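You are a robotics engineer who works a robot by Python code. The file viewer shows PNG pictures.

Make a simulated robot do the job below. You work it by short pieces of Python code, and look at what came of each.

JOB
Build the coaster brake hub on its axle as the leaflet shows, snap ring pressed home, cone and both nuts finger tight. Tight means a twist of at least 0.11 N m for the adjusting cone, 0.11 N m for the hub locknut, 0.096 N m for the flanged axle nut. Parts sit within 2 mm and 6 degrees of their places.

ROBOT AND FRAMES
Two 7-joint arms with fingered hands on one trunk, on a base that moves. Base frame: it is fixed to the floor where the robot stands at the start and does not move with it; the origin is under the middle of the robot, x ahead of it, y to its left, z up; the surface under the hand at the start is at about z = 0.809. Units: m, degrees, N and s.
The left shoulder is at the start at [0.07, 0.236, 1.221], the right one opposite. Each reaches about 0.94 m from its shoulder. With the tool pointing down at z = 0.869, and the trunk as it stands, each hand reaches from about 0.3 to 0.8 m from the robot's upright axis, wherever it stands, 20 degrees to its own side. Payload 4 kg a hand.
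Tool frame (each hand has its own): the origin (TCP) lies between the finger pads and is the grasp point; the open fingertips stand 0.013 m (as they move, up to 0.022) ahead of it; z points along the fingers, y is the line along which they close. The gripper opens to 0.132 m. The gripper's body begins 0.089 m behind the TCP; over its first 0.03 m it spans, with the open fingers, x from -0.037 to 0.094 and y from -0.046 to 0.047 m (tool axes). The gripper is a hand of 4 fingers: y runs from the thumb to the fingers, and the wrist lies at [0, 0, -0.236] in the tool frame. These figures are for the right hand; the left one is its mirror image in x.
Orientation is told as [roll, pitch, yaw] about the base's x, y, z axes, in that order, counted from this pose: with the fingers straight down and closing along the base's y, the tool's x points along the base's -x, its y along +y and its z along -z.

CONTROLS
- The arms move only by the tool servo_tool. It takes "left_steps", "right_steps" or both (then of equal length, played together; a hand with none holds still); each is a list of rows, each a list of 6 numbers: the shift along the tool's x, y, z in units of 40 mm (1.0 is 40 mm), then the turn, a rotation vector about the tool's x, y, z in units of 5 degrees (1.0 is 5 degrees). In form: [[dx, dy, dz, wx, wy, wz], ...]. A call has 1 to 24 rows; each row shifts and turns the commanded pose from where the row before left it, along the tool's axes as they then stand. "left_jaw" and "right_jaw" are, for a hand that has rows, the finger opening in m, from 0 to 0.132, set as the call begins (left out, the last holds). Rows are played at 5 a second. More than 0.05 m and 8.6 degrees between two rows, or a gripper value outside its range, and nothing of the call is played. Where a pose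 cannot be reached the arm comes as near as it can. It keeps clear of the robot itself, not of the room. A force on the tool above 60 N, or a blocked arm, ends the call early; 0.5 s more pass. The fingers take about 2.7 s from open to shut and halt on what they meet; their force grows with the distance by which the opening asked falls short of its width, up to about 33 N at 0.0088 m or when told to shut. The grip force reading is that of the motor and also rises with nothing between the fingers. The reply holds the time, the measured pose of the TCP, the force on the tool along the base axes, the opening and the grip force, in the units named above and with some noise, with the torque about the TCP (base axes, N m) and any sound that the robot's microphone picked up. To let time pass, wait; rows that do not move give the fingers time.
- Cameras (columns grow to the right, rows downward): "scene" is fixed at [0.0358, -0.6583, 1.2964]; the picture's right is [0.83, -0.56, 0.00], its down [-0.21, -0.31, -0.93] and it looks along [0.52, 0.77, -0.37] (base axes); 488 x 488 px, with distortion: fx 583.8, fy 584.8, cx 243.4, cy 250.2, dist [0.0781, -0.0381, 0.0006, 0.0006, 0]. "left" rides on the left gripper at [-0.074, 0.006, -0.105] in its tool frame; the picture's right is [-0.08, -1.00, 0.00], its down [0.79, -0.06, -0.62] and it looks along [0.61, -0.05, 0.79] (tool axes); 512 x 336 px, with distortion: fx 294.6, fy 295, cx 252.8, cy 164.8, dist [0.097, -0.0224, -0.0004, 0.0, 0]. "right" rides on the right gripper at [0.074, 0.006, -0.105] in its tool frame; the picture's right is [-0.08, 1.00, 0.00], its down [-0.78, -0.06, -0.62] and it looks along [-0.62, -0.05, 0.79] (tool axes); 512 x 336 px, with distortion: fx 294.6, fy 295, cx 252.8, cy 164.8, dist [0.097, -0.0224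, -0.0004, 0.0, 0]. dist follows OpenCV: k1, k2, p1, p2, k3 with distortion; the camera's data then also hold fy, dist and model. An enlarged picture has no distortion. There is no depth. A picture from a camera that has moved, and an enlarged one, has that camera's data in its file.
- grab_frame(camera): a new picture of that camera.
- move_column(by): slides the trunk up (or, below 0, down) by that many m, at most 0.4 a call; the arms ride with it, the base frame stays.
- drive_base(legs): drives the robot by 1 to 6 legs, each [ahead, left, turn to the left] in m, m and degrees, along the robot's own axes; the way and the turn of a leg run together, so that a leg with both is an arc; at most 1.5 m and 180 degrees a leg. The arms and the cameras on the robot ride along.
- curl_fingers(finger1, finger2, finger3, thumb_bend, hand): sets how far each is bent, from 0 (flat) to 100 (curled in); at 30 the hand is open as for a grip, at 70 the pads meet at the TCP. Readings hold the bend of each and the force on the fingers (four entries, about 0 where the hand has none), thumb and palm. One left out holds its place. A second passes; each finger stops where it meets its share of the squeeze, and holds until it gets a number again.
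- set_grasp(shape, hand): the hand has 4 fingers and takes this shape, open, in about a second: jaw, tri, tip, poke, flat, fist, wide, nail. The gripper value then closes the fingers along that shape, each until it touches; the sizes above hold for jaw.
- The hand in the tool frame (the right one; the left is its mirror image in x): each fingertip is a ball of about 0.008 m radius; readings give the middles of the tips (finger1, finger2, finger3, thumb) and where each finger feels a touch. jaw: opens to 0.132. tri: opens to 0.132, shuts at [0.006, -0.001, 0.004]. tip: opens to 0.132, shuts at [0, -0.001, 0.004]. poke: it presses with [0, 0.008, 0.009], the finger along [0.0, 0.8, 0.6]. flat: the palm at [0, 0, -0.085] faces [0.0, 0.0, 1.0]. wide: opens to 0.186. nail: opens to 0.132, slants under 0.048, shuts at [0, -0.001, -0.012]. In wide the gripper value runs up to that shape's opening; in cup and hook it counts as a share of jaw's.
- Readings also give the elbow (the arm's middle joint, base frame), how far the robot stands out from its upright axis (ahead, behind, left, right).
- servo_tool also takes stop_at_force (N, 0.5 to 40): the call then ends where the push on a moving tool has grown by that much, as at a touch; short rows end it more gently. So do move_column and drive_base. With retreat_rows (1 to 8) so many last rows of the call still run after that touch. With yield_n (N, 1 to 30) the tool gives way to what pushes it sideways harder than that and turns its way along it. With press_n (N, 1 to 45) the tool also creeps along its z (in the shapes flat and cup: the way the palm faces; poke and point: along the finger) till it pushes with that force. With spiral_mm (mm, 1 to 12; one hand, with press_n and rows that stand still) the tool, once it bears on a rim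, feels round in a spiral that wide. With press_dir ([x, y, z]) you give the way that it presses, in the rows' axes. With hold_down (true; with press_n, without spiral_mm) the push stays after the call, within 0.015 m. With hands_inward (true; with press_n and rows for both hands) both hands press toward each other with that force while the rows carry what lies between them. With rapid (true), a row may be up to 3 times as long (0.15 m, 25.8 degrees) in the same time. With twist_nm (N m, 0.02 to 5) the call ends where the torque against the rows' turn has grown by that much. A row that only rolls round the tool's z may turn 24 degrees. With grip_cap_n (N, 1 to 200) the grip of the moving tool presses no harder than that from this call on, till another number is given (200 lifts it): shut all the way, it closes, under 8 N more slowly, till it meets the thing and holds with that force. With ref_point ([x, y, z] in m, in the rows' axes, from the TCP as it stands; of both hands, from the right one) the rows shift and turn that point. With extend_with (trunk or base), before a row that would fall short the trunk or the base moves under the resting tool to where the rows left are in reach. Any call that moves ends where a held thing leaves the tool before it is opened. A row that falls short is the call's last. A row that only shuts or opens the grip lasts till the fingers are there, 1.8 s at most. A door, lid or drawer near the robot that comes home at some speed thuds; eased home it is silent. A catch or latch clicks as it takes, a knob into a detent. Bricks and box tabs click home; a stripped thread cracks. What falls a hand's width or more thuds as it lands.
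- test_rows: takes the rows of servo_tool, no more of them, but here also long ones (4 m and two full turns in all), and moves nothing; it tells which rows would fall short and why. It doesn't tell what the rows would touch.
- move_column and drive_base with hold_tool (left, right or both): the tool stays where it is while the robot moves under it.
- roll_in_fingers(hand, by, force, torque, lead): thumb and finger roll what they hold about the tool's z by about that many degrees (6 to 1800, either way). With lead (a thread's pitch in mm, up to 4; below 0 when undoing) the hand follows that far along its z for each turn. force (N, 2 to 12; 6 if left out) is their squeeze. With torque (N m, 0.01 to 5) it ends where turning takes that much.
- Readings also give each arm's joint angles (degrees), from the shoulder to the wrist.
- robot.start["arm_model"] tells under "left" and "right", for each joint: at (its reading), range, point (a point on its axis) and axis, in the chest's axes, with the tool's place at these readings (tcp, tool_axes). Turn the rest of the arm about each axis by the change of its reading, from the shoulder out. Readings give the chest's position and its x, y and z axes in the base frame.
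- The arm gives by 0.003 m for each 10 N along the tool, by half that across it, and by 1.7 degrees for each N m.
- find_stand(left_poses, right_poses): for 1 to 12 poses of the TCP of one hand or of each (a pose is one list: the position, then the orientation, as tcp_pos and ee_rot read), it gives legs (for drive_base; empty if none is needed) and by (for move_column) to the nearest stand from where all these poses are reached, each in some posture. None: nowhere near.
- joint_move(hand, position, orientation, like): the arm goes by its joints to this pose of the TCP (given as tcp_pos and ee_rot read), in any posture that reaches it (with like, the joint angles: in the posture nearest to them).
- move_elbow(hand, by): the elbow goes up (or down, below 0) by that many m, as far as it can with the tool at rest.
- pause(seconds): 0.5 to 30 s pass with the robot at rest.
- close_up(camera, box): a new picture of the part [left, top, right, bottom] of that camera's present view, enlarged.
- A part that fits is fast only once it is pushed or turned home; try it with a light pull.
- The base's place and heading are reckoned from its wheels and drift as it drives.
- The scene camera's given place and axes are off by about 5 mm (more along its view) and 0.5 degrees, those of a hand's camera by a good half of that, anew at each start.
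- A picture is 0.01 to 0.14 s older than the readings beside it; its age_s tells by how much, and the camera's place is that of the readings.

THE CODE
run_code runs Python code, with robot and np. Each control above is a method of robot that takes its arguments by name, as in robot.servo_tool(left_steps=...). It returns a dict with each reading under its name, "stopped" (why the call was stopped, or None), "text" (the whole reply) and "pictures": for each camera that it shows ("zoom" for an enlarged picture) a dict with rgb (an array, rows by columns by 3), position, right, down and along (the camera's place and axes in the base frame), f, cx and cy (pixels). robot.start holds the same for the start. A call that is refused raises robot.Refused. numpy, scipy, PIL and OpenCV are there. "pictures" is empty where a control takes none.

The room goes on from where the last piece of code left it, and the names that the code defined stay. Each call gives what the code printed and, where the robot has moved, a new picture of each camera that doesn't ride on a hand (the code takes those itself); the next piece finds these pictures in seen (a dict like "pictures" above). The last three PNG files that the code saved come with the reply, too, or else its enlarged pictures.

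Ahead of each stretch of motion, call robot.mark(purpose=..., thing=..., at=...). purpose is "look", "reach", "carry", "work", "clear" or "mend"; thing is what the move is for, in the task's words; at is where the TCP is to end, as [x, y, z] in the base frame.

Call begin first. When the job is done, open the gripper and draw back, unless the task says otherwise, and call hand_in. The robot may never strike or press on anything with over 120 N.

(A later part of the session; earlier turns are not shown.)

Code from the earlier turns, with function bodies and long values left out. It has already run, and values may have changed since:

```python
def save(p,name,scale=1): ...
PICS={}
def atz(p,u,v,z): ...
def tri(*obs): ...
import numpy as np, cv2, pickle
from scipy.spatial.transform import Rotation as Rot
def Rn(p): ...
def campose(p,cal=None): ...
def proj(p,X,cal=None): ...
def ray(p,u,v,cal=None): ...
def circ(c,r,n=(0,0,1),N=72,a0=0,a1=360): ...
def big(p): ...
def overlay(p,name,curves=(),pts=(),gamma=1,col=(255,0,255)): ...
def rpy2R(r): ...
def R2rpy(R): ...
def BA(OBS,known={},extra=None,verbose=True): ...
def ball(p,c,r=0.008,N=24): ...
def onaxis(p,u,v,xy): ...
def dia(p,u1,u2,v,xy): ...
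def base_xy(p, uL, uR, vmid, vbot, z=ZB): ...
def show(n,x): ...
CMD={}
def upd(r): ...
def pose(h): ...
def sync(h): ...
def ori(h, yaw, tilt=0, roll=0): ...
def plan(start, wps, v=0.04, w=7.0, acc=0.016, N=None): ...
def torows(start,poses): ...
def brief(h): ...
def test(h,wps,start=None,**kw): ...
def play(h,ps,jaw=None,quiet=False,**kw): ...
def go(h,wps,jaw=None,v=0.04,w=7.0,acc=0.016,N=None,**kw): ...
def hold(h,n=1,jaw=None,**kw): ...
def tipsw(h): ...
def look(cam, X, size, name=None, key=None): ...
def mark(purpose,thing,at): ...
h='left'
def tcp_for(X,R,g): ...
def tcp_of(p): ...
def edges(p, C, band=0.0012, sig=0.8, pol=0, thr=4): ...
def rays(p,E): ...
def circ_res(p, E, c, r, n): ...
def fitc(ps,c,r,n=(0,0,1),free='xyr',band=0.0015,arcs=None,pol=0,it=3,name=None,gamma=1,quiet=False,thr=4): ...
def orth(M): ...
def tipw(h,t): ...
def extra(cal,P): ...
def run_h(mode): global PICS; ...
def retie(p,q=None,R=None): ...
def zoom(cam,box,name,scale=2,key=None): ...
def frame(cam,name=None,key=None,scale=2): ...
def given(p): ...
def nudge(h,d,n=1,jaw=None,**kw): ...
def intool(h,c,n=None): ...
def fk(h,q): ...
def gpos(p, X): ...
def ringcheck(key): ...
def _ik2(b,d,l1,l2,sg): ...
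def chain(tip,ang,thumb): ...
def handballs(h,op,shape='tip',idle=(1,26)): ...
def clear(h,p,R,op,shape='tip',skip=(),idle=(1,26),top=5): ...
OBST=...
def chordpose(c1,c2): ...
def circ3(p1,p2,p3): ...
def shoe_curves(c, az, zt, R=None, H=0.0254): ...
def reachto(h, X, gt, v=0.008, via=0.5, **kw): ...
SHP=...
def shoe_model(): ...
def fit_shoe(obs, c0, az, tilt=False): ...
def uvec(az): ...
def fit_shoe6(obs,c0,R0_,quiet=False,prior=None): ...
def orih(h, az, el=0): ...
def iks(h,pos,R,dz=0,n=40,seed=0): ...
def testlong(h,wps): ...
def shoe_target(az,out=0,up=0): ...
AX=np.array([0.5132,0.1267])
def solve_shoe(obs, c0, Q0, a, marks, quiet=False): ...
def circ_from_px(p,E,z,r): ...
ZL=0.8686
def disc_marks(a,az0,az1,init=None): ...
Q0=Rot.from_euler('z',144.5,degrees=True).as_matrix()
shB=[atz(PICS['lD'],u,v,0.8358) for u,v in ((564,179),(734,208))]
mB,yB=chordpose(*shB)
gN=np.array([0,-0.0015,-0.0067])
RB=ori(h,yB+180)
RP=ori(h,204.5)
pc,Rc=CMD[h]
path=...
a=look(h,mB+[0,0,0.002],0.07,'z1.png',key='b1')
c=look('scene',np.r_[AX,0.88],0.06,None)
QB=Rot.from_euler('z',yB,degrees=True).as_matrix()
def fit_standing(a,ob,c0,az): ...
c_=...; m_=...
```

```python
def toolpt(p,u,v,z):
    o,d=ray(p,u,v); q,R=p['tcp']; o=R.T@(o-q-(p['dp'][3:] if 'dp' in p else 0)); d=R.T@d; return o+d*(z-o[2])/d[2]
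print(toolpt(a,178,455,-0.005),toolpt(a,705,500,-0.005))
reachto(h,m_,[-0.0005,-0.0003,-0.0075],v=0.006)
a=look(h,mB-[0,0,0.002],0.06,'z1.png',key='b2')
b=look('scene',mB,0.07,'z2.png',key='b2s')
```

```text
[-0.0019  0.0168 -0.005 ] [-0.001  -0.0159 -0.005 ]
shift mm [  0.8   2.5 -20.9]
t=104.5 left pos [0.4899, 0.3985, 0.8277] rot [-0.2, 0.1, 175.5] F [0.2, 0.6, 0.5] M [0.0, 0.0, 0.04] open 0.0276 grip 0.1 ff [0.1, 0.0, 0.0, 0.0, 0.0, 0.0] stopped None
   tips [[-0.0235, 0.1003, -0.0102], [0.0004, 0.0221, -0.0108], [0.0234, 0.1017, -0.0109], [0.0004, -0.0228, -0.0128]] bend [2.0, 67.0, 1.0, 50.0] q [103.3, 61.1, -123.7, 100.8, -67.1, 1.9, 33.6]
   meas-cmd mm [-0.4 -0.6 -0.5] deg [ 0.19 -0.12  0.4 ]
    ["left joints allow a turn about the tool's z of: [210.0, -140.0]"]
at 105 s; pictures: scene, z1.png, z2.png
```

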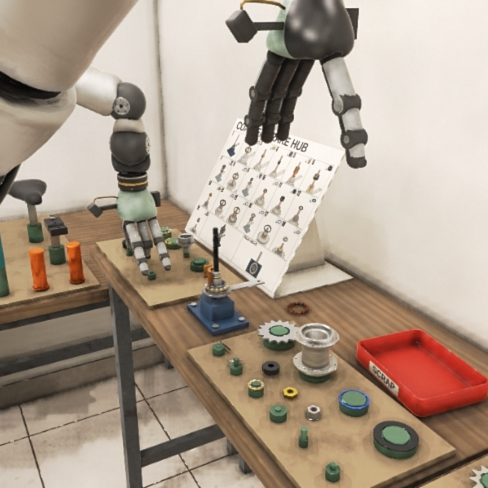

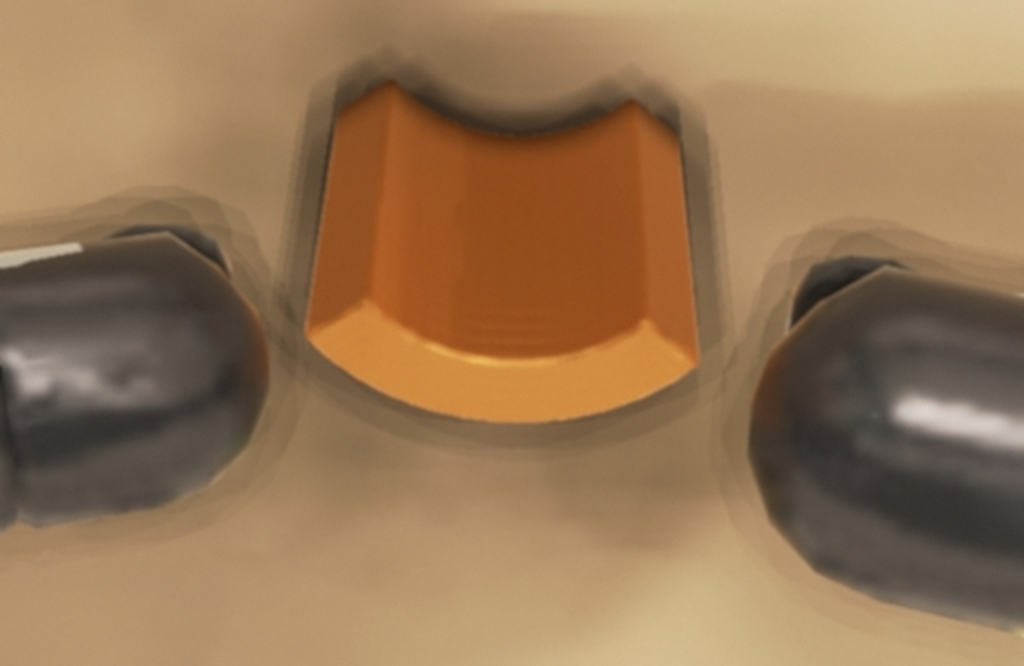

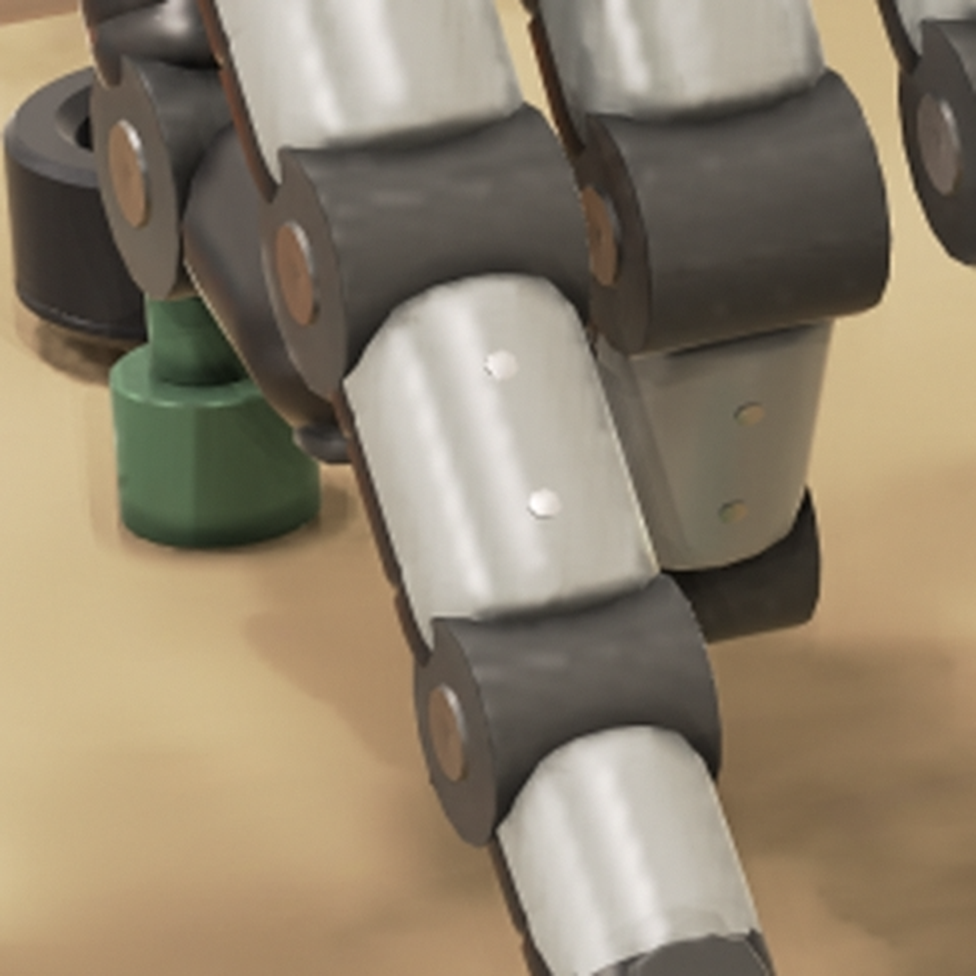

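```python
ob=[('oR',307,336),('iR',367,300),('iRb',391,80),('oRb',337,113),('oL',699,364),('iL',645,321),('iLb',633,99),('oLb',680,138),('om',508,422)]
c_,Q_,m_=fit_standing(a,ob,c_,yB)
print([(k,(proj(a,c_+Q_@SHP[k])-[u,v]).round(0)) for k,u,v in ob])
overlay(a,'z1.png',[c_+k@Q_.T for k in shoe_model()]);
# same shoe seen from two heights: triangulate the corners with the commanded shift
a1=PICS['b1']; 
print('hand err from commanded shift',(CMD[h][0]-pose(h)[0])*1000)
```

```text
centre [0.4806 0.3984 0.8354] u [ 0.996 -0.085  0.002] top [-0.002  0.001  1.   ] res 0.52
az -4.9 chord mid [0.4895 0.3977 0.8355] in tool [-0.0003  0.0008 -0.0078]
[('oR', array([1., 1.])), ('iR', array([1., 4.])), ('iRb', array([2., 0.])), ('oRb', array([ 4., -2.])), ('oL', array([ 1., -2.])), ('iL', array([3., 1.])), ('iLb', array([-1., -2.])), ('oLb', array([-2., -3.])), ('om', array([-9.,  2.]))]
hand err from commanded shift [0.3736 0.569  0.5256]
at 105 s; pictures: z1.png
```

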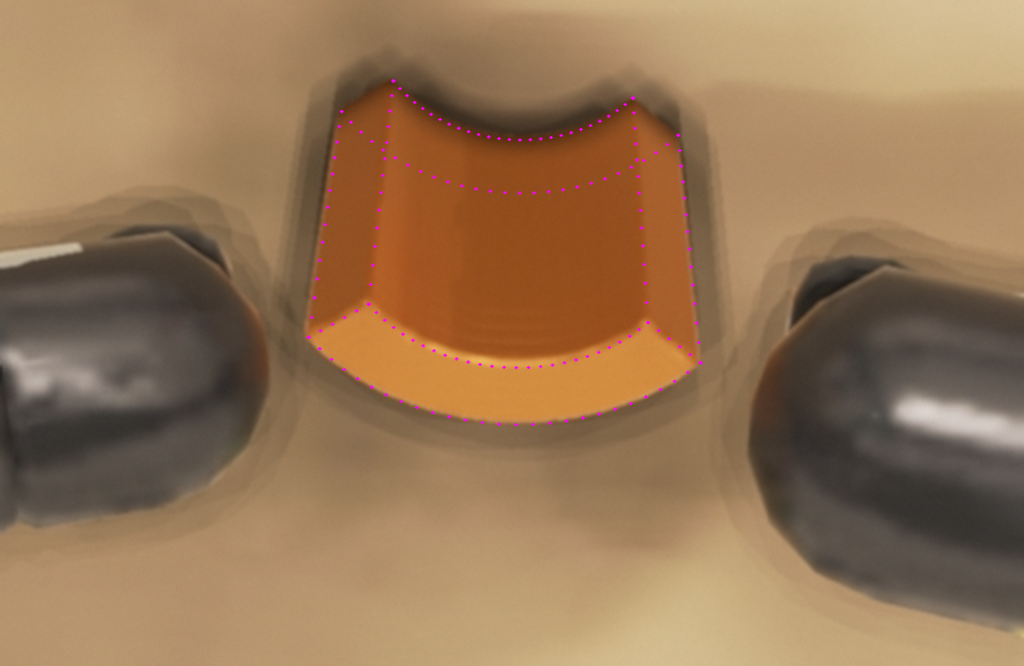

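```python
hold(h,3,jaw=0.0,grip_cap_n=4)
a=look(h,mB-[0,0,0.002],0.06,'z1.png',key='b3')
mark('carry','brake shoe',[AX[0]+0.008,AX[1]+0.004,0.89])
pc,Rc=CMD[h]
play(h,[(pc+[0,0,0.001],Rc),(pc+[0,0,0.002],Rc)]+[(pc+[0,0,0.002],Rc)]*3)
a=look(h,mB-[0,0,0.000],0.06,'z2.png',key='b4')
```

```text
t=106.2 left pos [0.4898, 0.399, 0.8295] rot [-0.2, 0.1, 175.5] F [-0.3, -0.1, 0.8] M [-0.04, -0.01, 0.01] open 0.0175 grip 4.0 ff [0.0, 3.5, 0.0, 0.0, 3.4, 0.1] stopped None
   tips [[-0.023, 0.0918, -0.0029], [-0.0005, 0.0155, -0.0113], [0.0227, 0.091, -0.0019], [0.0003, -0.0191, -0.0128]] bend [13.0, 71.0, 13.0, 53.0] q [103.4, 61.2, -123.7, 100.9, -67.1, 1.9, 33.6]
   meas-cmd mm [-0.5 -0.1  1.3] deg [ 0.19 -0.12  0.4 ]
    ["left joints allow a turn about the tool's z of: [210.0, -140.0]"]
t=107.4 left pos [0.4894, 0.3987, 0.8299] rot [-0.2, 0.1, 175.5] F [-0.1, -0.2, -0.5] M [0.02, 0.02, -0.02] open 0.0173 grip 3.5 ff [0.0, 3.2, 0.0, 0.1, 3.1, 0.0] stopped None
   tips [[-0.0226, 0.0872, -0.0007], [-0.0005, 0.0155, -0.0113], [0.023, 0.0883, -0.0012], [0.0003, -0.0191, -0.0128]] bend [17.0, 71.0, 17.0, 53.0] q [103.5, 61.3, -123.6, 101.0, -67.3, 2.0, 33.6]
   meas-cmd mm [-0.9 -0.4 -0.3] deg [ 0.19 -0.12  0.4 ]
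    ["left joints allow a turn about the tool's z of: [210.0, -140.0]"]
at 107 s; pictures: scene, z1.png, z2.png
```

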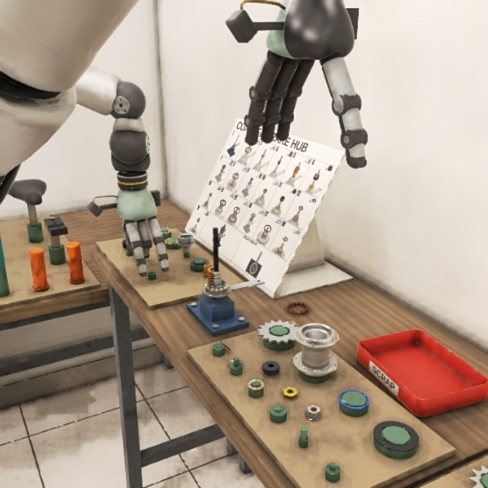

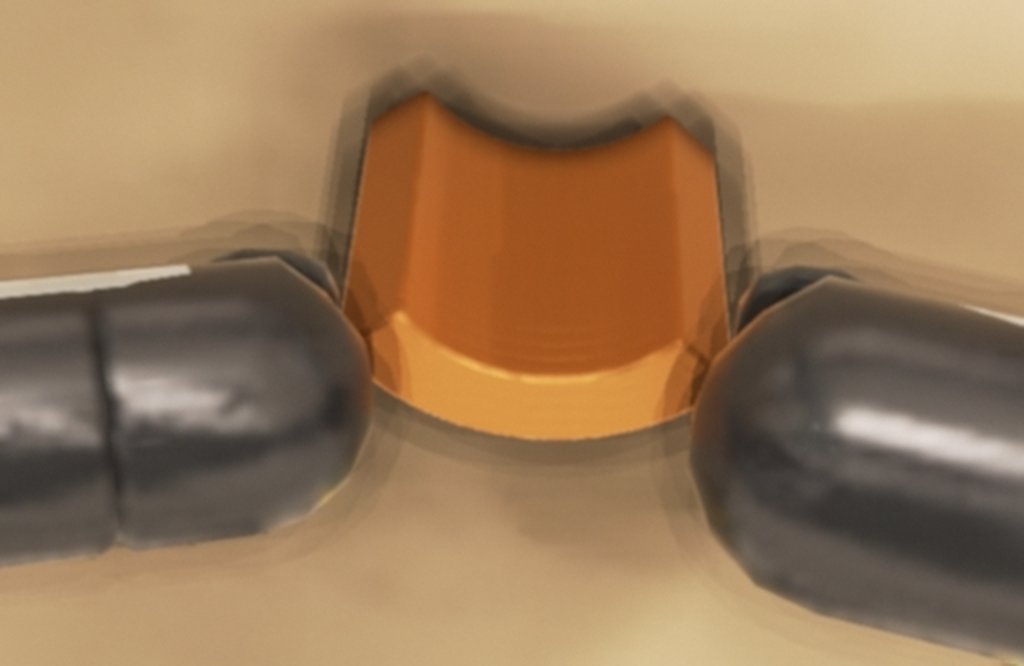

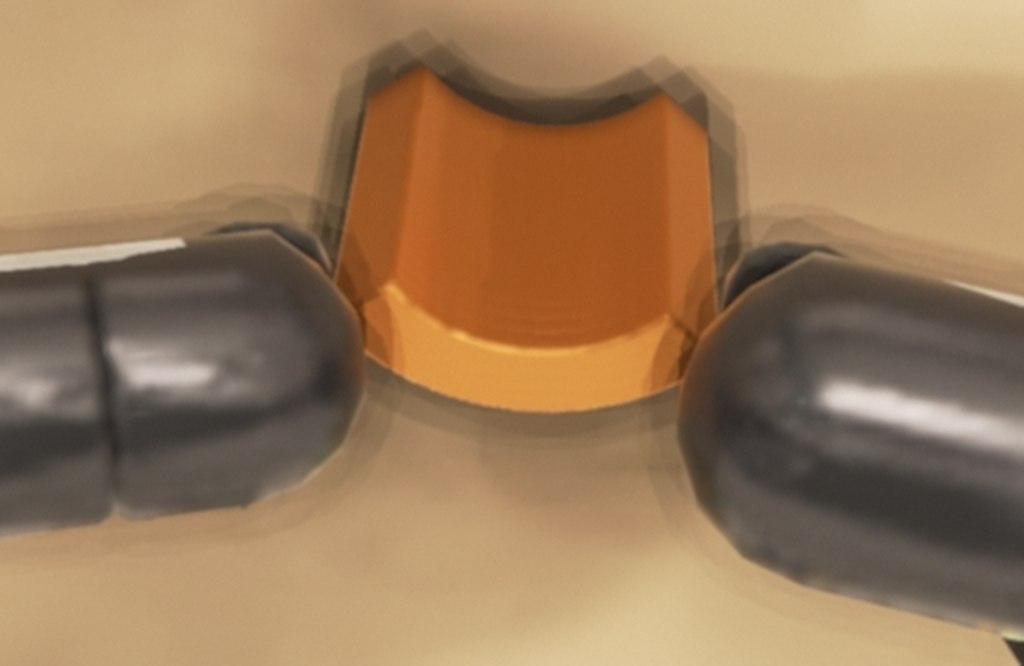

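```python
def inhand(p,ob,c0,Q0):
    c,Q=fit_shoe6([(p,)+o for o in ob],c0,Q0,quiet=True); q,R=p['tcp']; g_,G=R.T@(c-q),R.T@Q
    print('tool: chord mid',(g_+G@[0.00893,0,0]).round(4),'u',G[:,0].round(3),'top',G[:,2].round(3)); return g_,G
g3=inhand(PICS['b3'],[('iR',402,311),('iRb',427,91),('oRb',372,124),('iL',681,338),('iLb',669,115),('oLb',715,154),('om',533,438)],c_,Q_)
g4=inhand(PICS['b4'],[('iR',392,282),('iRb',424,66),('oRb',368,99),('iL',670,314),('iLb',665,95),('oLb',708,133),('om',523,410)],c_,Q_)
```

```text
tool: chord mid [-0.0009 -0.0007 -0.0079] u [ 1.     0.022 -0.015] top [-0.015  0.009 -1.   ]
tool: chord mid [-0.0015 -0.0004 -0.0085] u [ 0.999  0.031 -0.02 ] top [-0.021  0.023 -1.   ]
at 107 s; pictures: none, as the robot has not moved
```

```python
gSh,QSh=g4; QSh=Rot.from_euler('z',1.5,degrees=True).as_matrix()@np.diag([1.,-1,-1]); gSh=np.array([-0.0102,-0.0006,-0.008])
def shoe_target(az,out=0,up=0):
    Q=Rot.from_euler('z',az,degrees=True).as_matrix(); R=Q@QSh.T; c=np.r_[AX,ZL+0.0254+up]+uvec(az)*out
    return c-R@gSh,R
pT,RT=shoe_target(24.5,0.003,0.012); print(pT,R2rpy(RT))
pc,Rc=CMD[h]
path=[(pc+[0,0,0.03],Rc,0.01,0.008),([0.492,0.37,0.965],ori(h,182),0.06),([0.508,0.25,1.003],ori(h,197),0.05),(pT+uvec(24.5)*0.004+[0,0,0.102],RT,0.015),(pT,RT,0,0.018)]
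for q,Q in plan(CMD[h],path,v=0.03,acc=0.01)[::3]: print(q.round(3),clear(h,q,Q,0.017,'nail',top=2))
go(h,path,v=0.03,acc=0.01)
p,R=pose(h); cS,QS=p+R@gSh,R@QSh
a=look(h,np.r_[AX,0.885]+uvec(24.5)*0.003,0.085,None,key='b5'); overlay(a,'z1.png',[],[],gamma=0.8)
b=look('scene',np.r_[AX,0.885]+uvec(24.5)*0.008,0.07,None,key='b5s'); overlay(b,'z2.png',[],[],gamma=0.8);
```

```text
[0.5254 0.1319 0.898 ] [   0.    0. -154.]
[0.49  0.399 0.837] [('shB3', np.float64(4.9), 'th'), ('shB1', np.float64(5.2), 'f2')]
[0.49  0.397 0.866] [('wpeg', np.float64(32.0), 'idle26'), ('shB3', np.float64(32.6), 'th')]
[0.492 0.376 0.934] [('wpeg', np.float64(100.1), 'idle26'), ('shB2', np.float64(100.2), 'th')]
[0.5   0.308 0.984] [('axle', np.float64(70.1), 'idle1'), ('stack', np.float64(112.7), 'idle1')]
[0.513 0.224 1.001] [('axle', np.float64(21.1), 'idle26'), ('stack', np.float64(95.0), 'idle26')]
[0.527 0.146 1.   ] [('axle', np.float64(36.9), 'f2'), ('stack', np.float64(106.5), 'idle26')]
[0.527 0.133 0.955] [('axle', np.float64(8.5), 'th'), ('stack', np.float64(63.3), 'th')]
[0.526 0.132 0.905] [('axle', np.float64(7.3), 'th'), ('stack', np.float64(13.8), 'th')]
t=112.5 left pos [0.5259, 0.1307, 0.8982] rot [0.2, 0.1, -153.9] F [-0.1, -0.4, -0.5] M [-0.04, -0.01, 0.0] open 0.0171 grip 4.3 ff [0.0, 3.1, 0.1, 0.0, 2.9, 0.1] stopped None
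   tips [[-0.0226, 0.0872, -0.0007], [-0.0005, 0.0155, -0.0113], [0.0228, 0.0872, -0.0005], [0.0003, -0.0191, -0.0128]] bend [17.0, 71.0, 17.0, 54.0] q [110.4, 24.9, -120.8, 102.2, -64.7, 13.2, 101.4]
   meas-cmd mm [ 0.5 -1.2  0.2] deg [-0.14 -0.18  0.1 ]
    ["left joints allow a turn about the tool's z of: [280.0, -70.0]"]
at 112 s; pictures: scene, z1.png, z2.png
```

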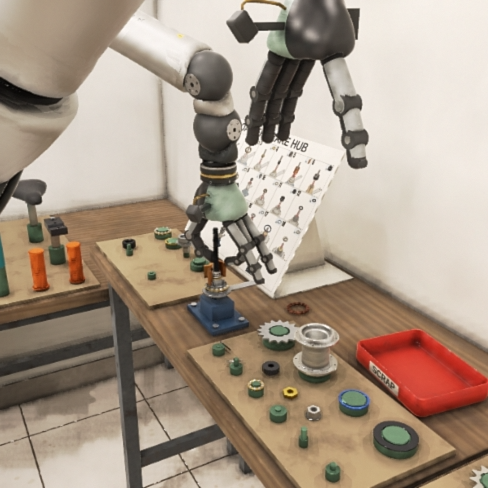

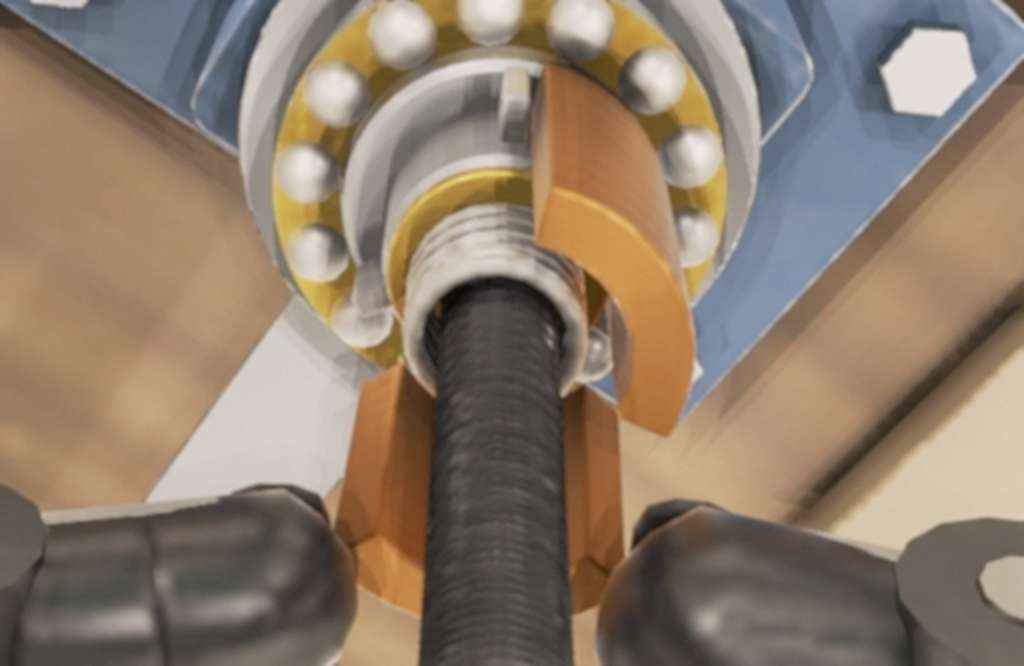

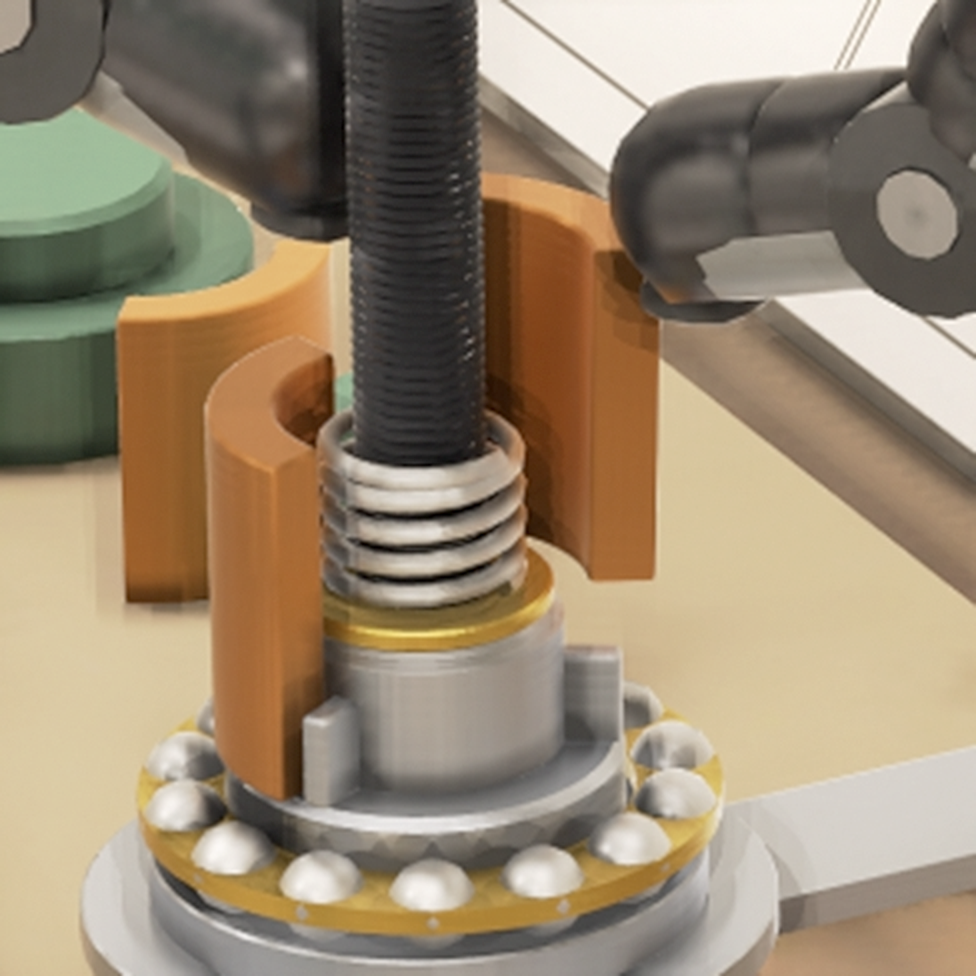

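```python
a2=look(h,np.r_[AX,0.8563],0.09,None,key='b5d')
m=disc_marks(a2,130,280)
cd,_,_=fitc(a2,np.r_[AX,0.8563],0.0248,free='xy',band=0.0015,arcs=[[(130,280)]],name='z1.png')
def conv(p1,p2,E):
    o,d=rays(p1,E); return proj(p2,o+d*0.15)
E=conv(a2,a,edges(a2,circ(cd,0.0248,N=50,a0=130,a1=280),0.0003)[0])
ob=[(a,'iRb',402,364),(a,'oRb',361,385),(a,'iR',382,525),(a,'iLb',584,385),(a,'oLb',618,406),(b,'iR',594,251),(b,'iRb',589,579),(b,'oRb',654,579)]
cS,QS,e=solve_shoe(ob,cS,QS,a,[(E,np.r_[AX,0.8563],0.0248)])
bot=cS-0.0254*QS[:,2]; d=np.r_[AX,ZL]-bot; print('to go',d*1000,'radial',-d@uvec(24.5)*1000,'tangential',-d@uvec(114.5)*1000)
overlay(a,'z2.png',[cS+c@QS.T for c in shoe_model()]+[circ(np.r_[AX,0.8563],0.0248)]);
overlay(b,'z3.png',[cS+c@QS.T for c in shoe_model()]);
```

```text
circle [0.5134 0.1268 0.8563] dia 49.60 n [0. 0. 1.] pts 12 inl 11 med 0.07
circle [0.5144 0.1259 0.8563] dia 49.60 n [0. 0. 1.] pts 51 inl 45 med 0.06
centre [0.5166 0.1283 0.9042] az 25.0 top [ 0.005 -0.018  1.   ] hand err [-1.2  0.7  0.5] res 0.37
to go [ -3.2987  -2.052  -10.1996] radial 3.852672387449053 tangential 0.4993196653232726
at 112 s; pictures: z1.png, z2.png, z3.png
```

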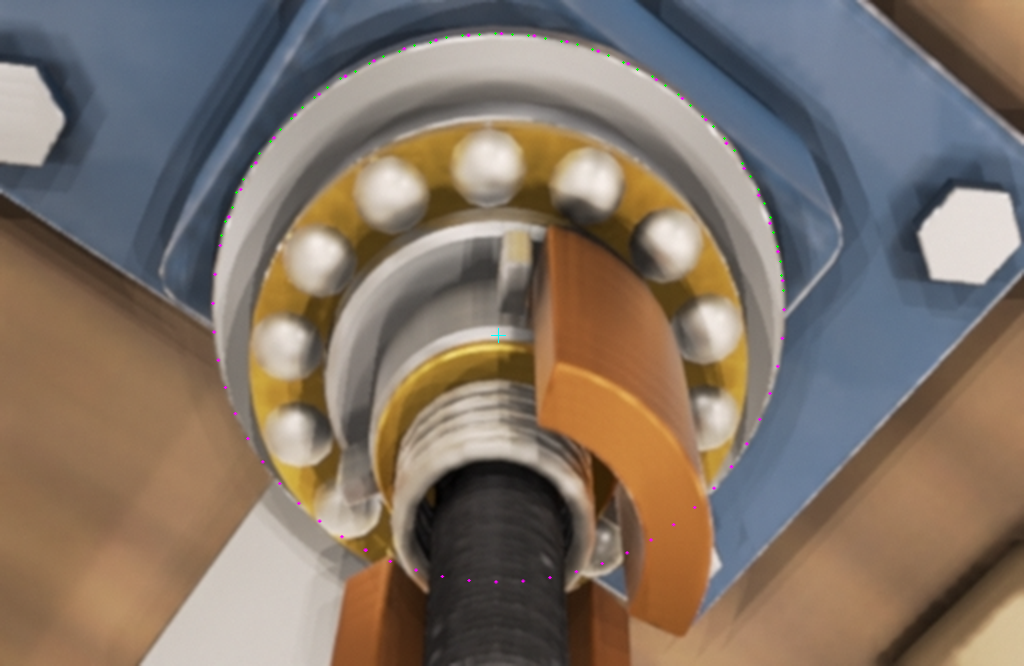

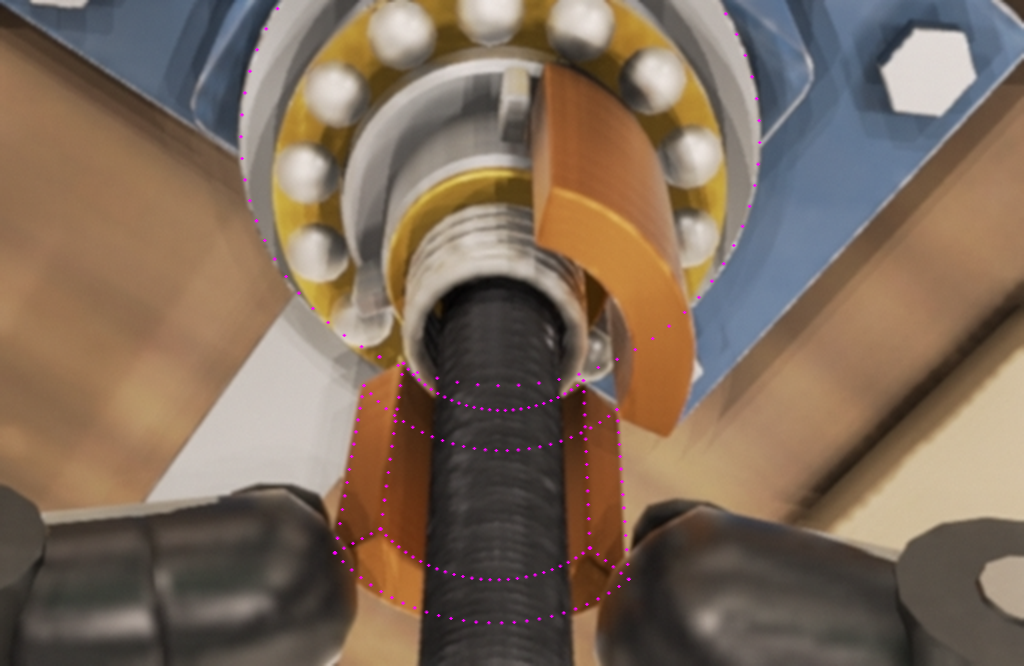

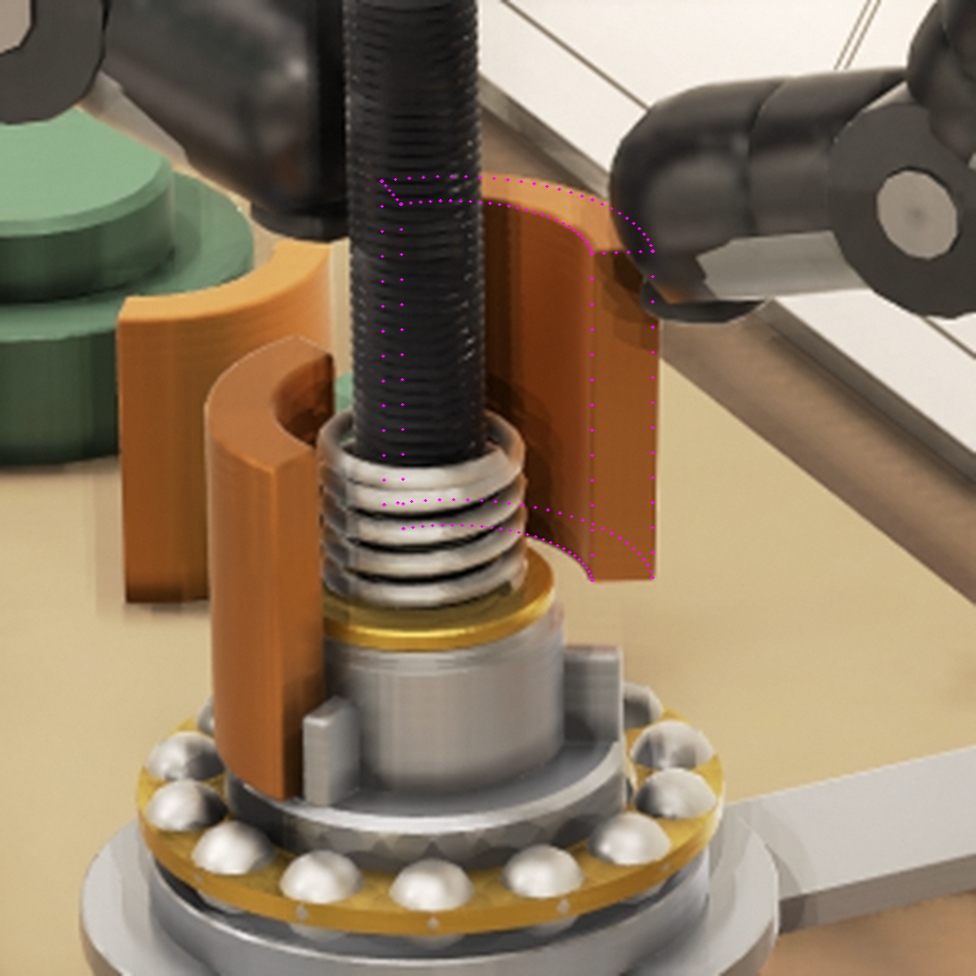

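```python
dd=d+uvec(24.5)*0.0008+[0,0,0.0042]; pc,Rc=CMD[h]
go(h,[(pc+dd*[0.45,0.45,0.85],Rc,0.002),(pc+dd,Rc)],v=0.0022,stop_at_force=2.0)
a=look(h,np.r_[AX,0.882]+uvec(24.5)*0.003,0.085,None,key='b6'); overlay(a,'z1.png',[],[],gamma=0.8)
b=look('scene',np.r_[AX,0.885]+uvec(24.5)*0.004,0.06,None,key='b6s'); overlay(b,'z2.png',[],[],gamma=0.8);
```

```text
t=113.5 left pos [0.5233, 0.1299, 0.8915] rot [0.2, 0.1, -153.8] F [-0.5, -0.9, 0.0] M [-0.01, -0.01, -0.03] open 0.0171 grip 3.6 ff [0.0, 3.1, 0.0, 0.1, 2.9, 0.1] stopped None
   tips [[-0.0226, 0.0872, -0.0007], [-0.0005, 0.0155, -0.0113], [0.0228, 0.0872, -0.0005], [0.0003, -0.0191, -0.0128]] bend [17.0, 71.0, 17.0, 54.0] q [109.7, 24.8, -120.9, 102.3, -64.3, 12.4, 101.7]
   meas-cmd mm [ 0.5 -0.3 -0.5] deg [-0.14 -0.18  0.2 ]
    ["left joints allow a turn about the tool's z of: [280.0, -70.0]"]
at 114 s; pictures: scene, z1.png, z2.png
```

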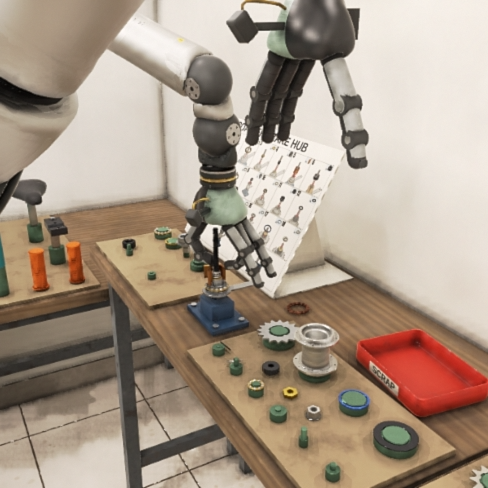

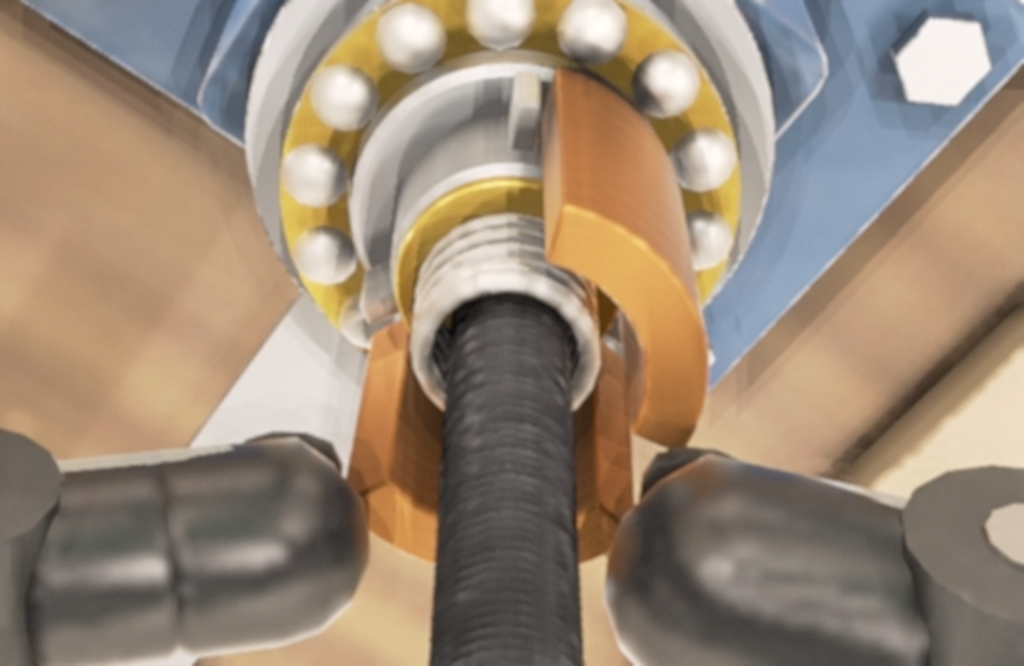

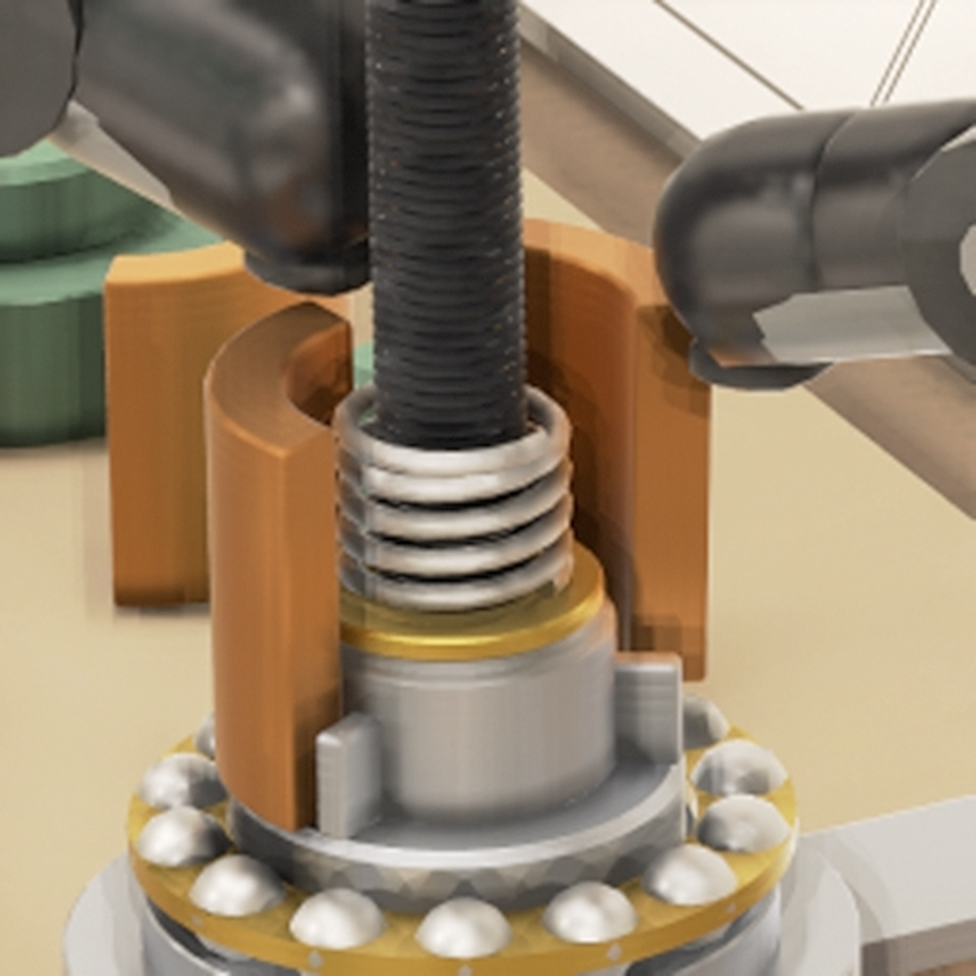

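```python
def discE(a,az0,az1,key=None):
    a2=look(a['cam'],np.r_[AX,0.8563],0.09,None,key=key)
    cd,_,_=fitc(a2,np.r_[AX,0.8563],0.0248,free='xy',band=0.0015,arcs=[[(az0,az1)]])
    return (conv(a2,a,edges(a2,circ(cd,0.0248,N=50,a0=az0,a1=az1),0.0003)[0]),np.r_[AX,0.8563],0.0248)
m=discE(a,130,280)
ob=[(a,'iRb',404,320),(a,'oRb',372,337),(a,'iR',391,484),(a,'iL',598,505),(b,'iR',636,307),(b,'oRb',707,680)]
cS,QS,e=solve_shoe(ob,cS,QS,a,[m])
bot=cS-0.0254*QS[:,2]; d=np.r_[AX,ZL]-bot; print('to go',d*1000,'radial',-d@uvec(24.5)*1000,'tangential',-d@uvec(114.5)*1000)
overlay(b,'z3.png',[cS+c@QS.T for c in shoe_model()]);
c1,Q1=fit_shoe6([(a,'oL',564,205),(a,'iL',549,259),(a,'oR',686,447),(a,'iR',634,431),(a,'oLb',557,70),(b,'oL',281,455),(b,'iL',332,428),(b,'oR',309,302),(b,'iR',349,323),(b,'oLb',293,830)],np.r_[AX,0.894],Q0)
print('shoe1 off',(c1-np.r_[AX,0.894])*1000)
zoom(h,[270,190,340,236],None); k=look(h,c1+Q1@SHP['oR'],0.025,'z1.png')
```

```text
circle [0.5135 0.1261 0.8563] dia 49.60 n [0. 0. 1.] pts 51 inl 46 med 0.03
centre [0.5152 0.1275 0.898 ] az 24.1 top [ 0.006 -0.003  1.   ] hand err [-0.3  0.6  0.1] res 0.43
to go [-1.8218 -0.8942 -3.9693] radial 2.02858539469498 tangential 0.0582340292550738
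centre [0.5128 0.1273 0.8945] u [-0.823  0.567 -0.002] top [-0.003 -0.002  1.   ] res 0.28
shoe1 off [-0.3965  0.5553  0.4722]
at 114 s; pictures: z3.png, z1.png
```

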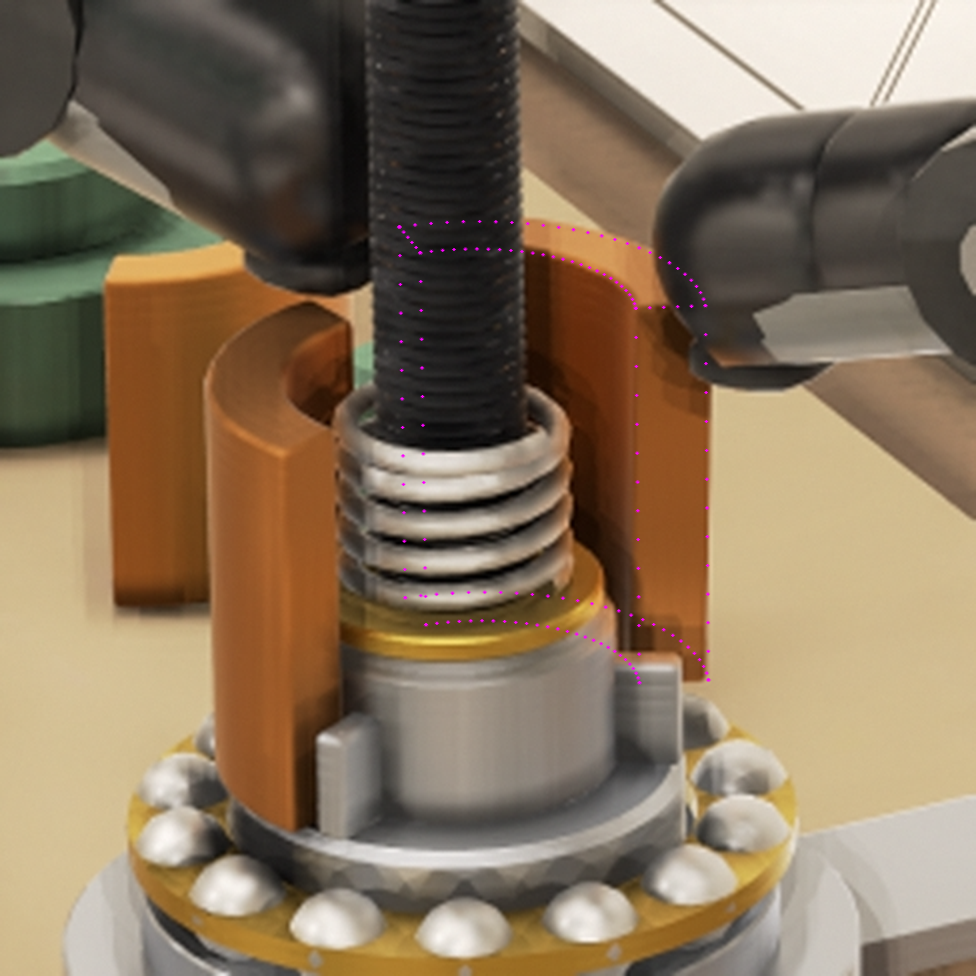

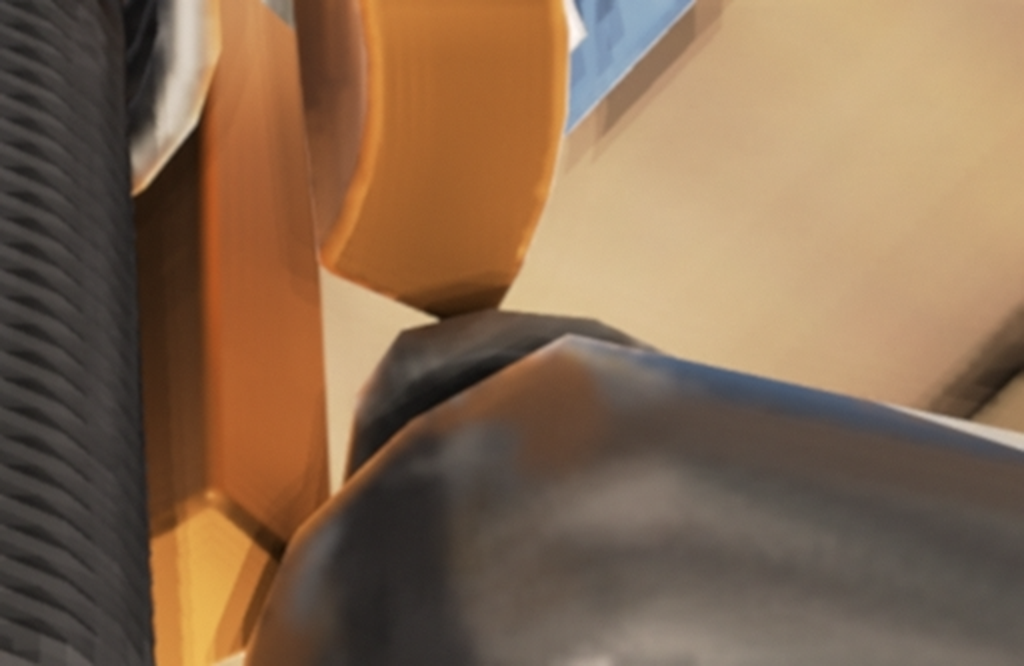

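```python
dd=np.r_[d[:2],0.0003]+uvec(24.5)*0.0001; pc,Rc=CMD[h]
play(h,[(pc+dd*[.5,.5,1],Rc),(pc+dd,Rc),(pc+dd,Rc)],stop_at_force=2.0)
a=look(h,np.r_[AX,0.882]+uvec(24.5)*0.003,0.085,None,key='b7'); overlay(a,'z1.png',[],[],gamma=0.8)
b=look('scene',np.r_[AX,0.885]+uvec(24.5)*0.004,0.06,None,key='b7s')
Q2=Rot.from_euler('z',24.5,degrees=True).as_matrix()
overlay(b,'z2.png',[np.r_[AX,ZL+0.0254+0.0043]+k@Q2.T for k in shoe_model()],[],gamma=0.8);
```

```text
t=114.7 left pos [0.5208, 0.1276, 0.8917] rot [0.2, 0.1, -153.8] F [0.1, -0.6, 0.5] M [-0.02, 0.02, 0.03] open 0.0171 grip 4.1 ff [0.0, 3.1, 0.1, 0.0, 3.0, 0.0] stopped None
   tips [[-0.0226, 0.0872, -0.0007], [-0.0005, 0.0155, -0.0113], [0.0228, 0.0872, -0.0005], [0.0003, -0.0191, -0.0128]] bend [17.0, 71.0, 17.0, 54.0] q [109.7, 24.8, -120.7, 102.7, -64.4, 12.3, 102.1]
   meas-cmd mm [-0.3 -1.7 -0.6] deg [-0.14 -0.18  0.2 ]
    ["left joints allow a turn about the tool's z of: [280.0, -70.0]"]
at 115 s; pictures: scene, z1.png, z2.png
```

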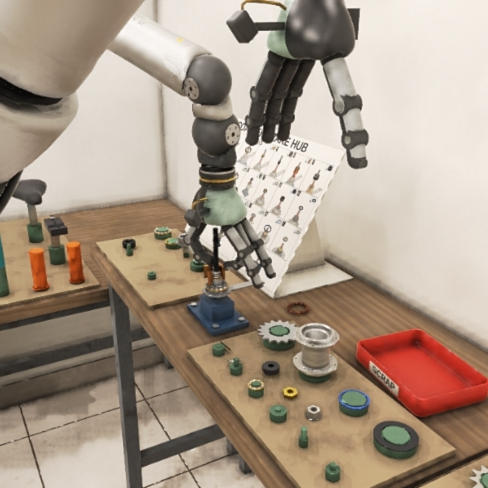

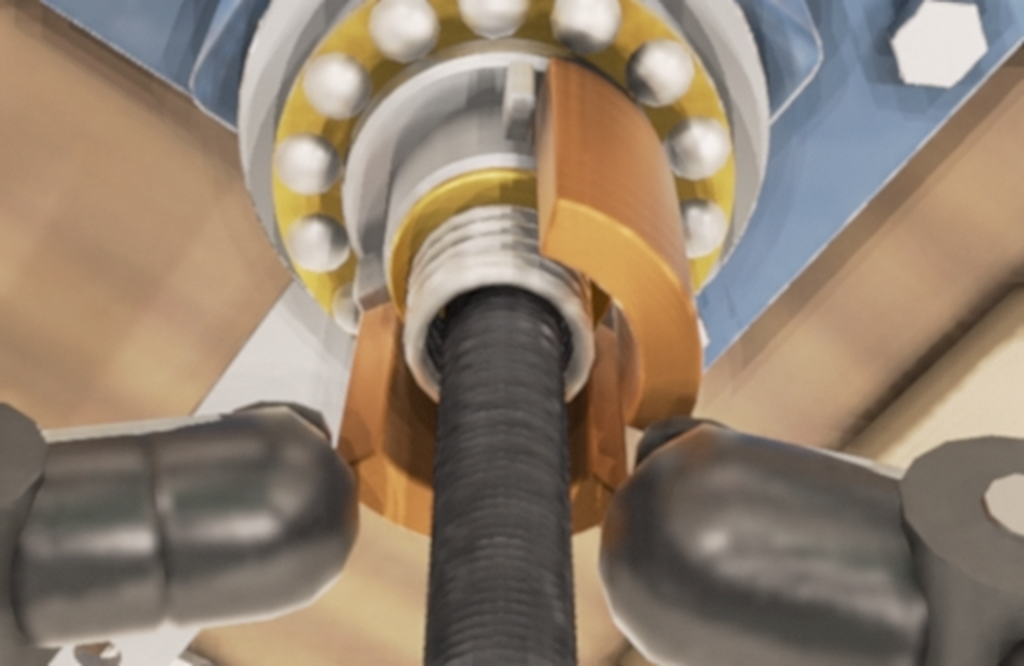

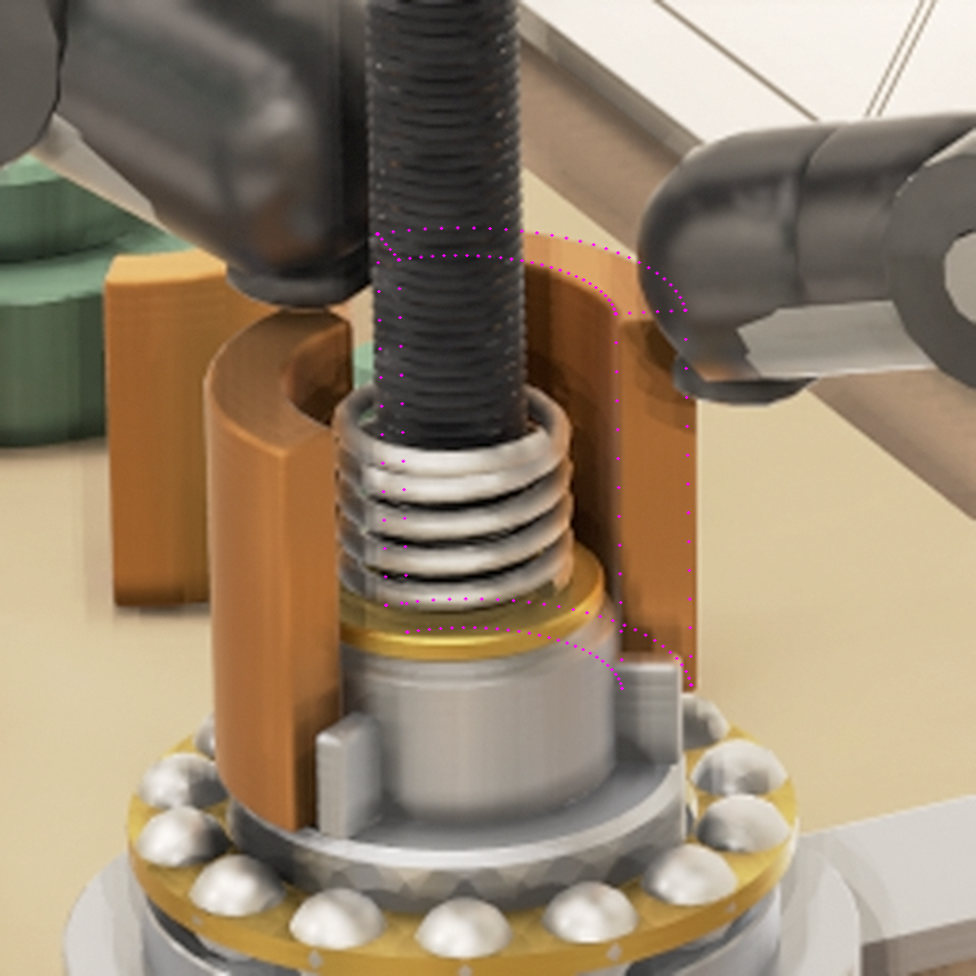

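```python
mark('clear','brake shoe',pose(h)[0]+[0.004,0.002,0.1])
hold(h,2,jaw=0.025)
a=look(h,np.r_[AX,0.882]+uvec(24.5)*0.003,0.085,None,key='b8'); overlay(a,'z1.png',[],[],gamma=0.8)
b=look('scene',np.r_[AX,0.885]+uvec(24.5)*0.004,0.06,None,key='b8s')
overlay(b,'z2.png',[np.r_[AX,ZL+0.0258]+k@Q2.T for k in shoe_model()],[],gamma=0.8);
```

```text
t=116.3 left pos [0.5215, 0.1288, 0.8908] rot [0.2, 0.1, -153.8] F [0.3, 0.4, -0.1] M [0.03, 0.0, 0.0] open 0.0251 grip 0.0 ff [0.0, 0.0, 0.1, 0.1, 0.0, 0.0] stopped None
   tips [[-0.0233, 0.103, -0.0129], [-0.0007, 0.021, -0.0113], [0.0233, 0.1032, -0.0118], [-0.0002, -0.0211, -0.013]] bend [0.0, 68.0, 0.0, 51.0] q [109.6, 24.8, -120.7, 102.7, -64.3, 12.2, 102.0]
   meas-cmd mm [ 0.4 -0.5 -1.5] deg [-0.14 -0.18  0.2 ]
    ["left joints allow a turn about the tool's z of: [280.0, -70.0]"]
at 116 s; pictures: scene, z1.png, z2.png
```

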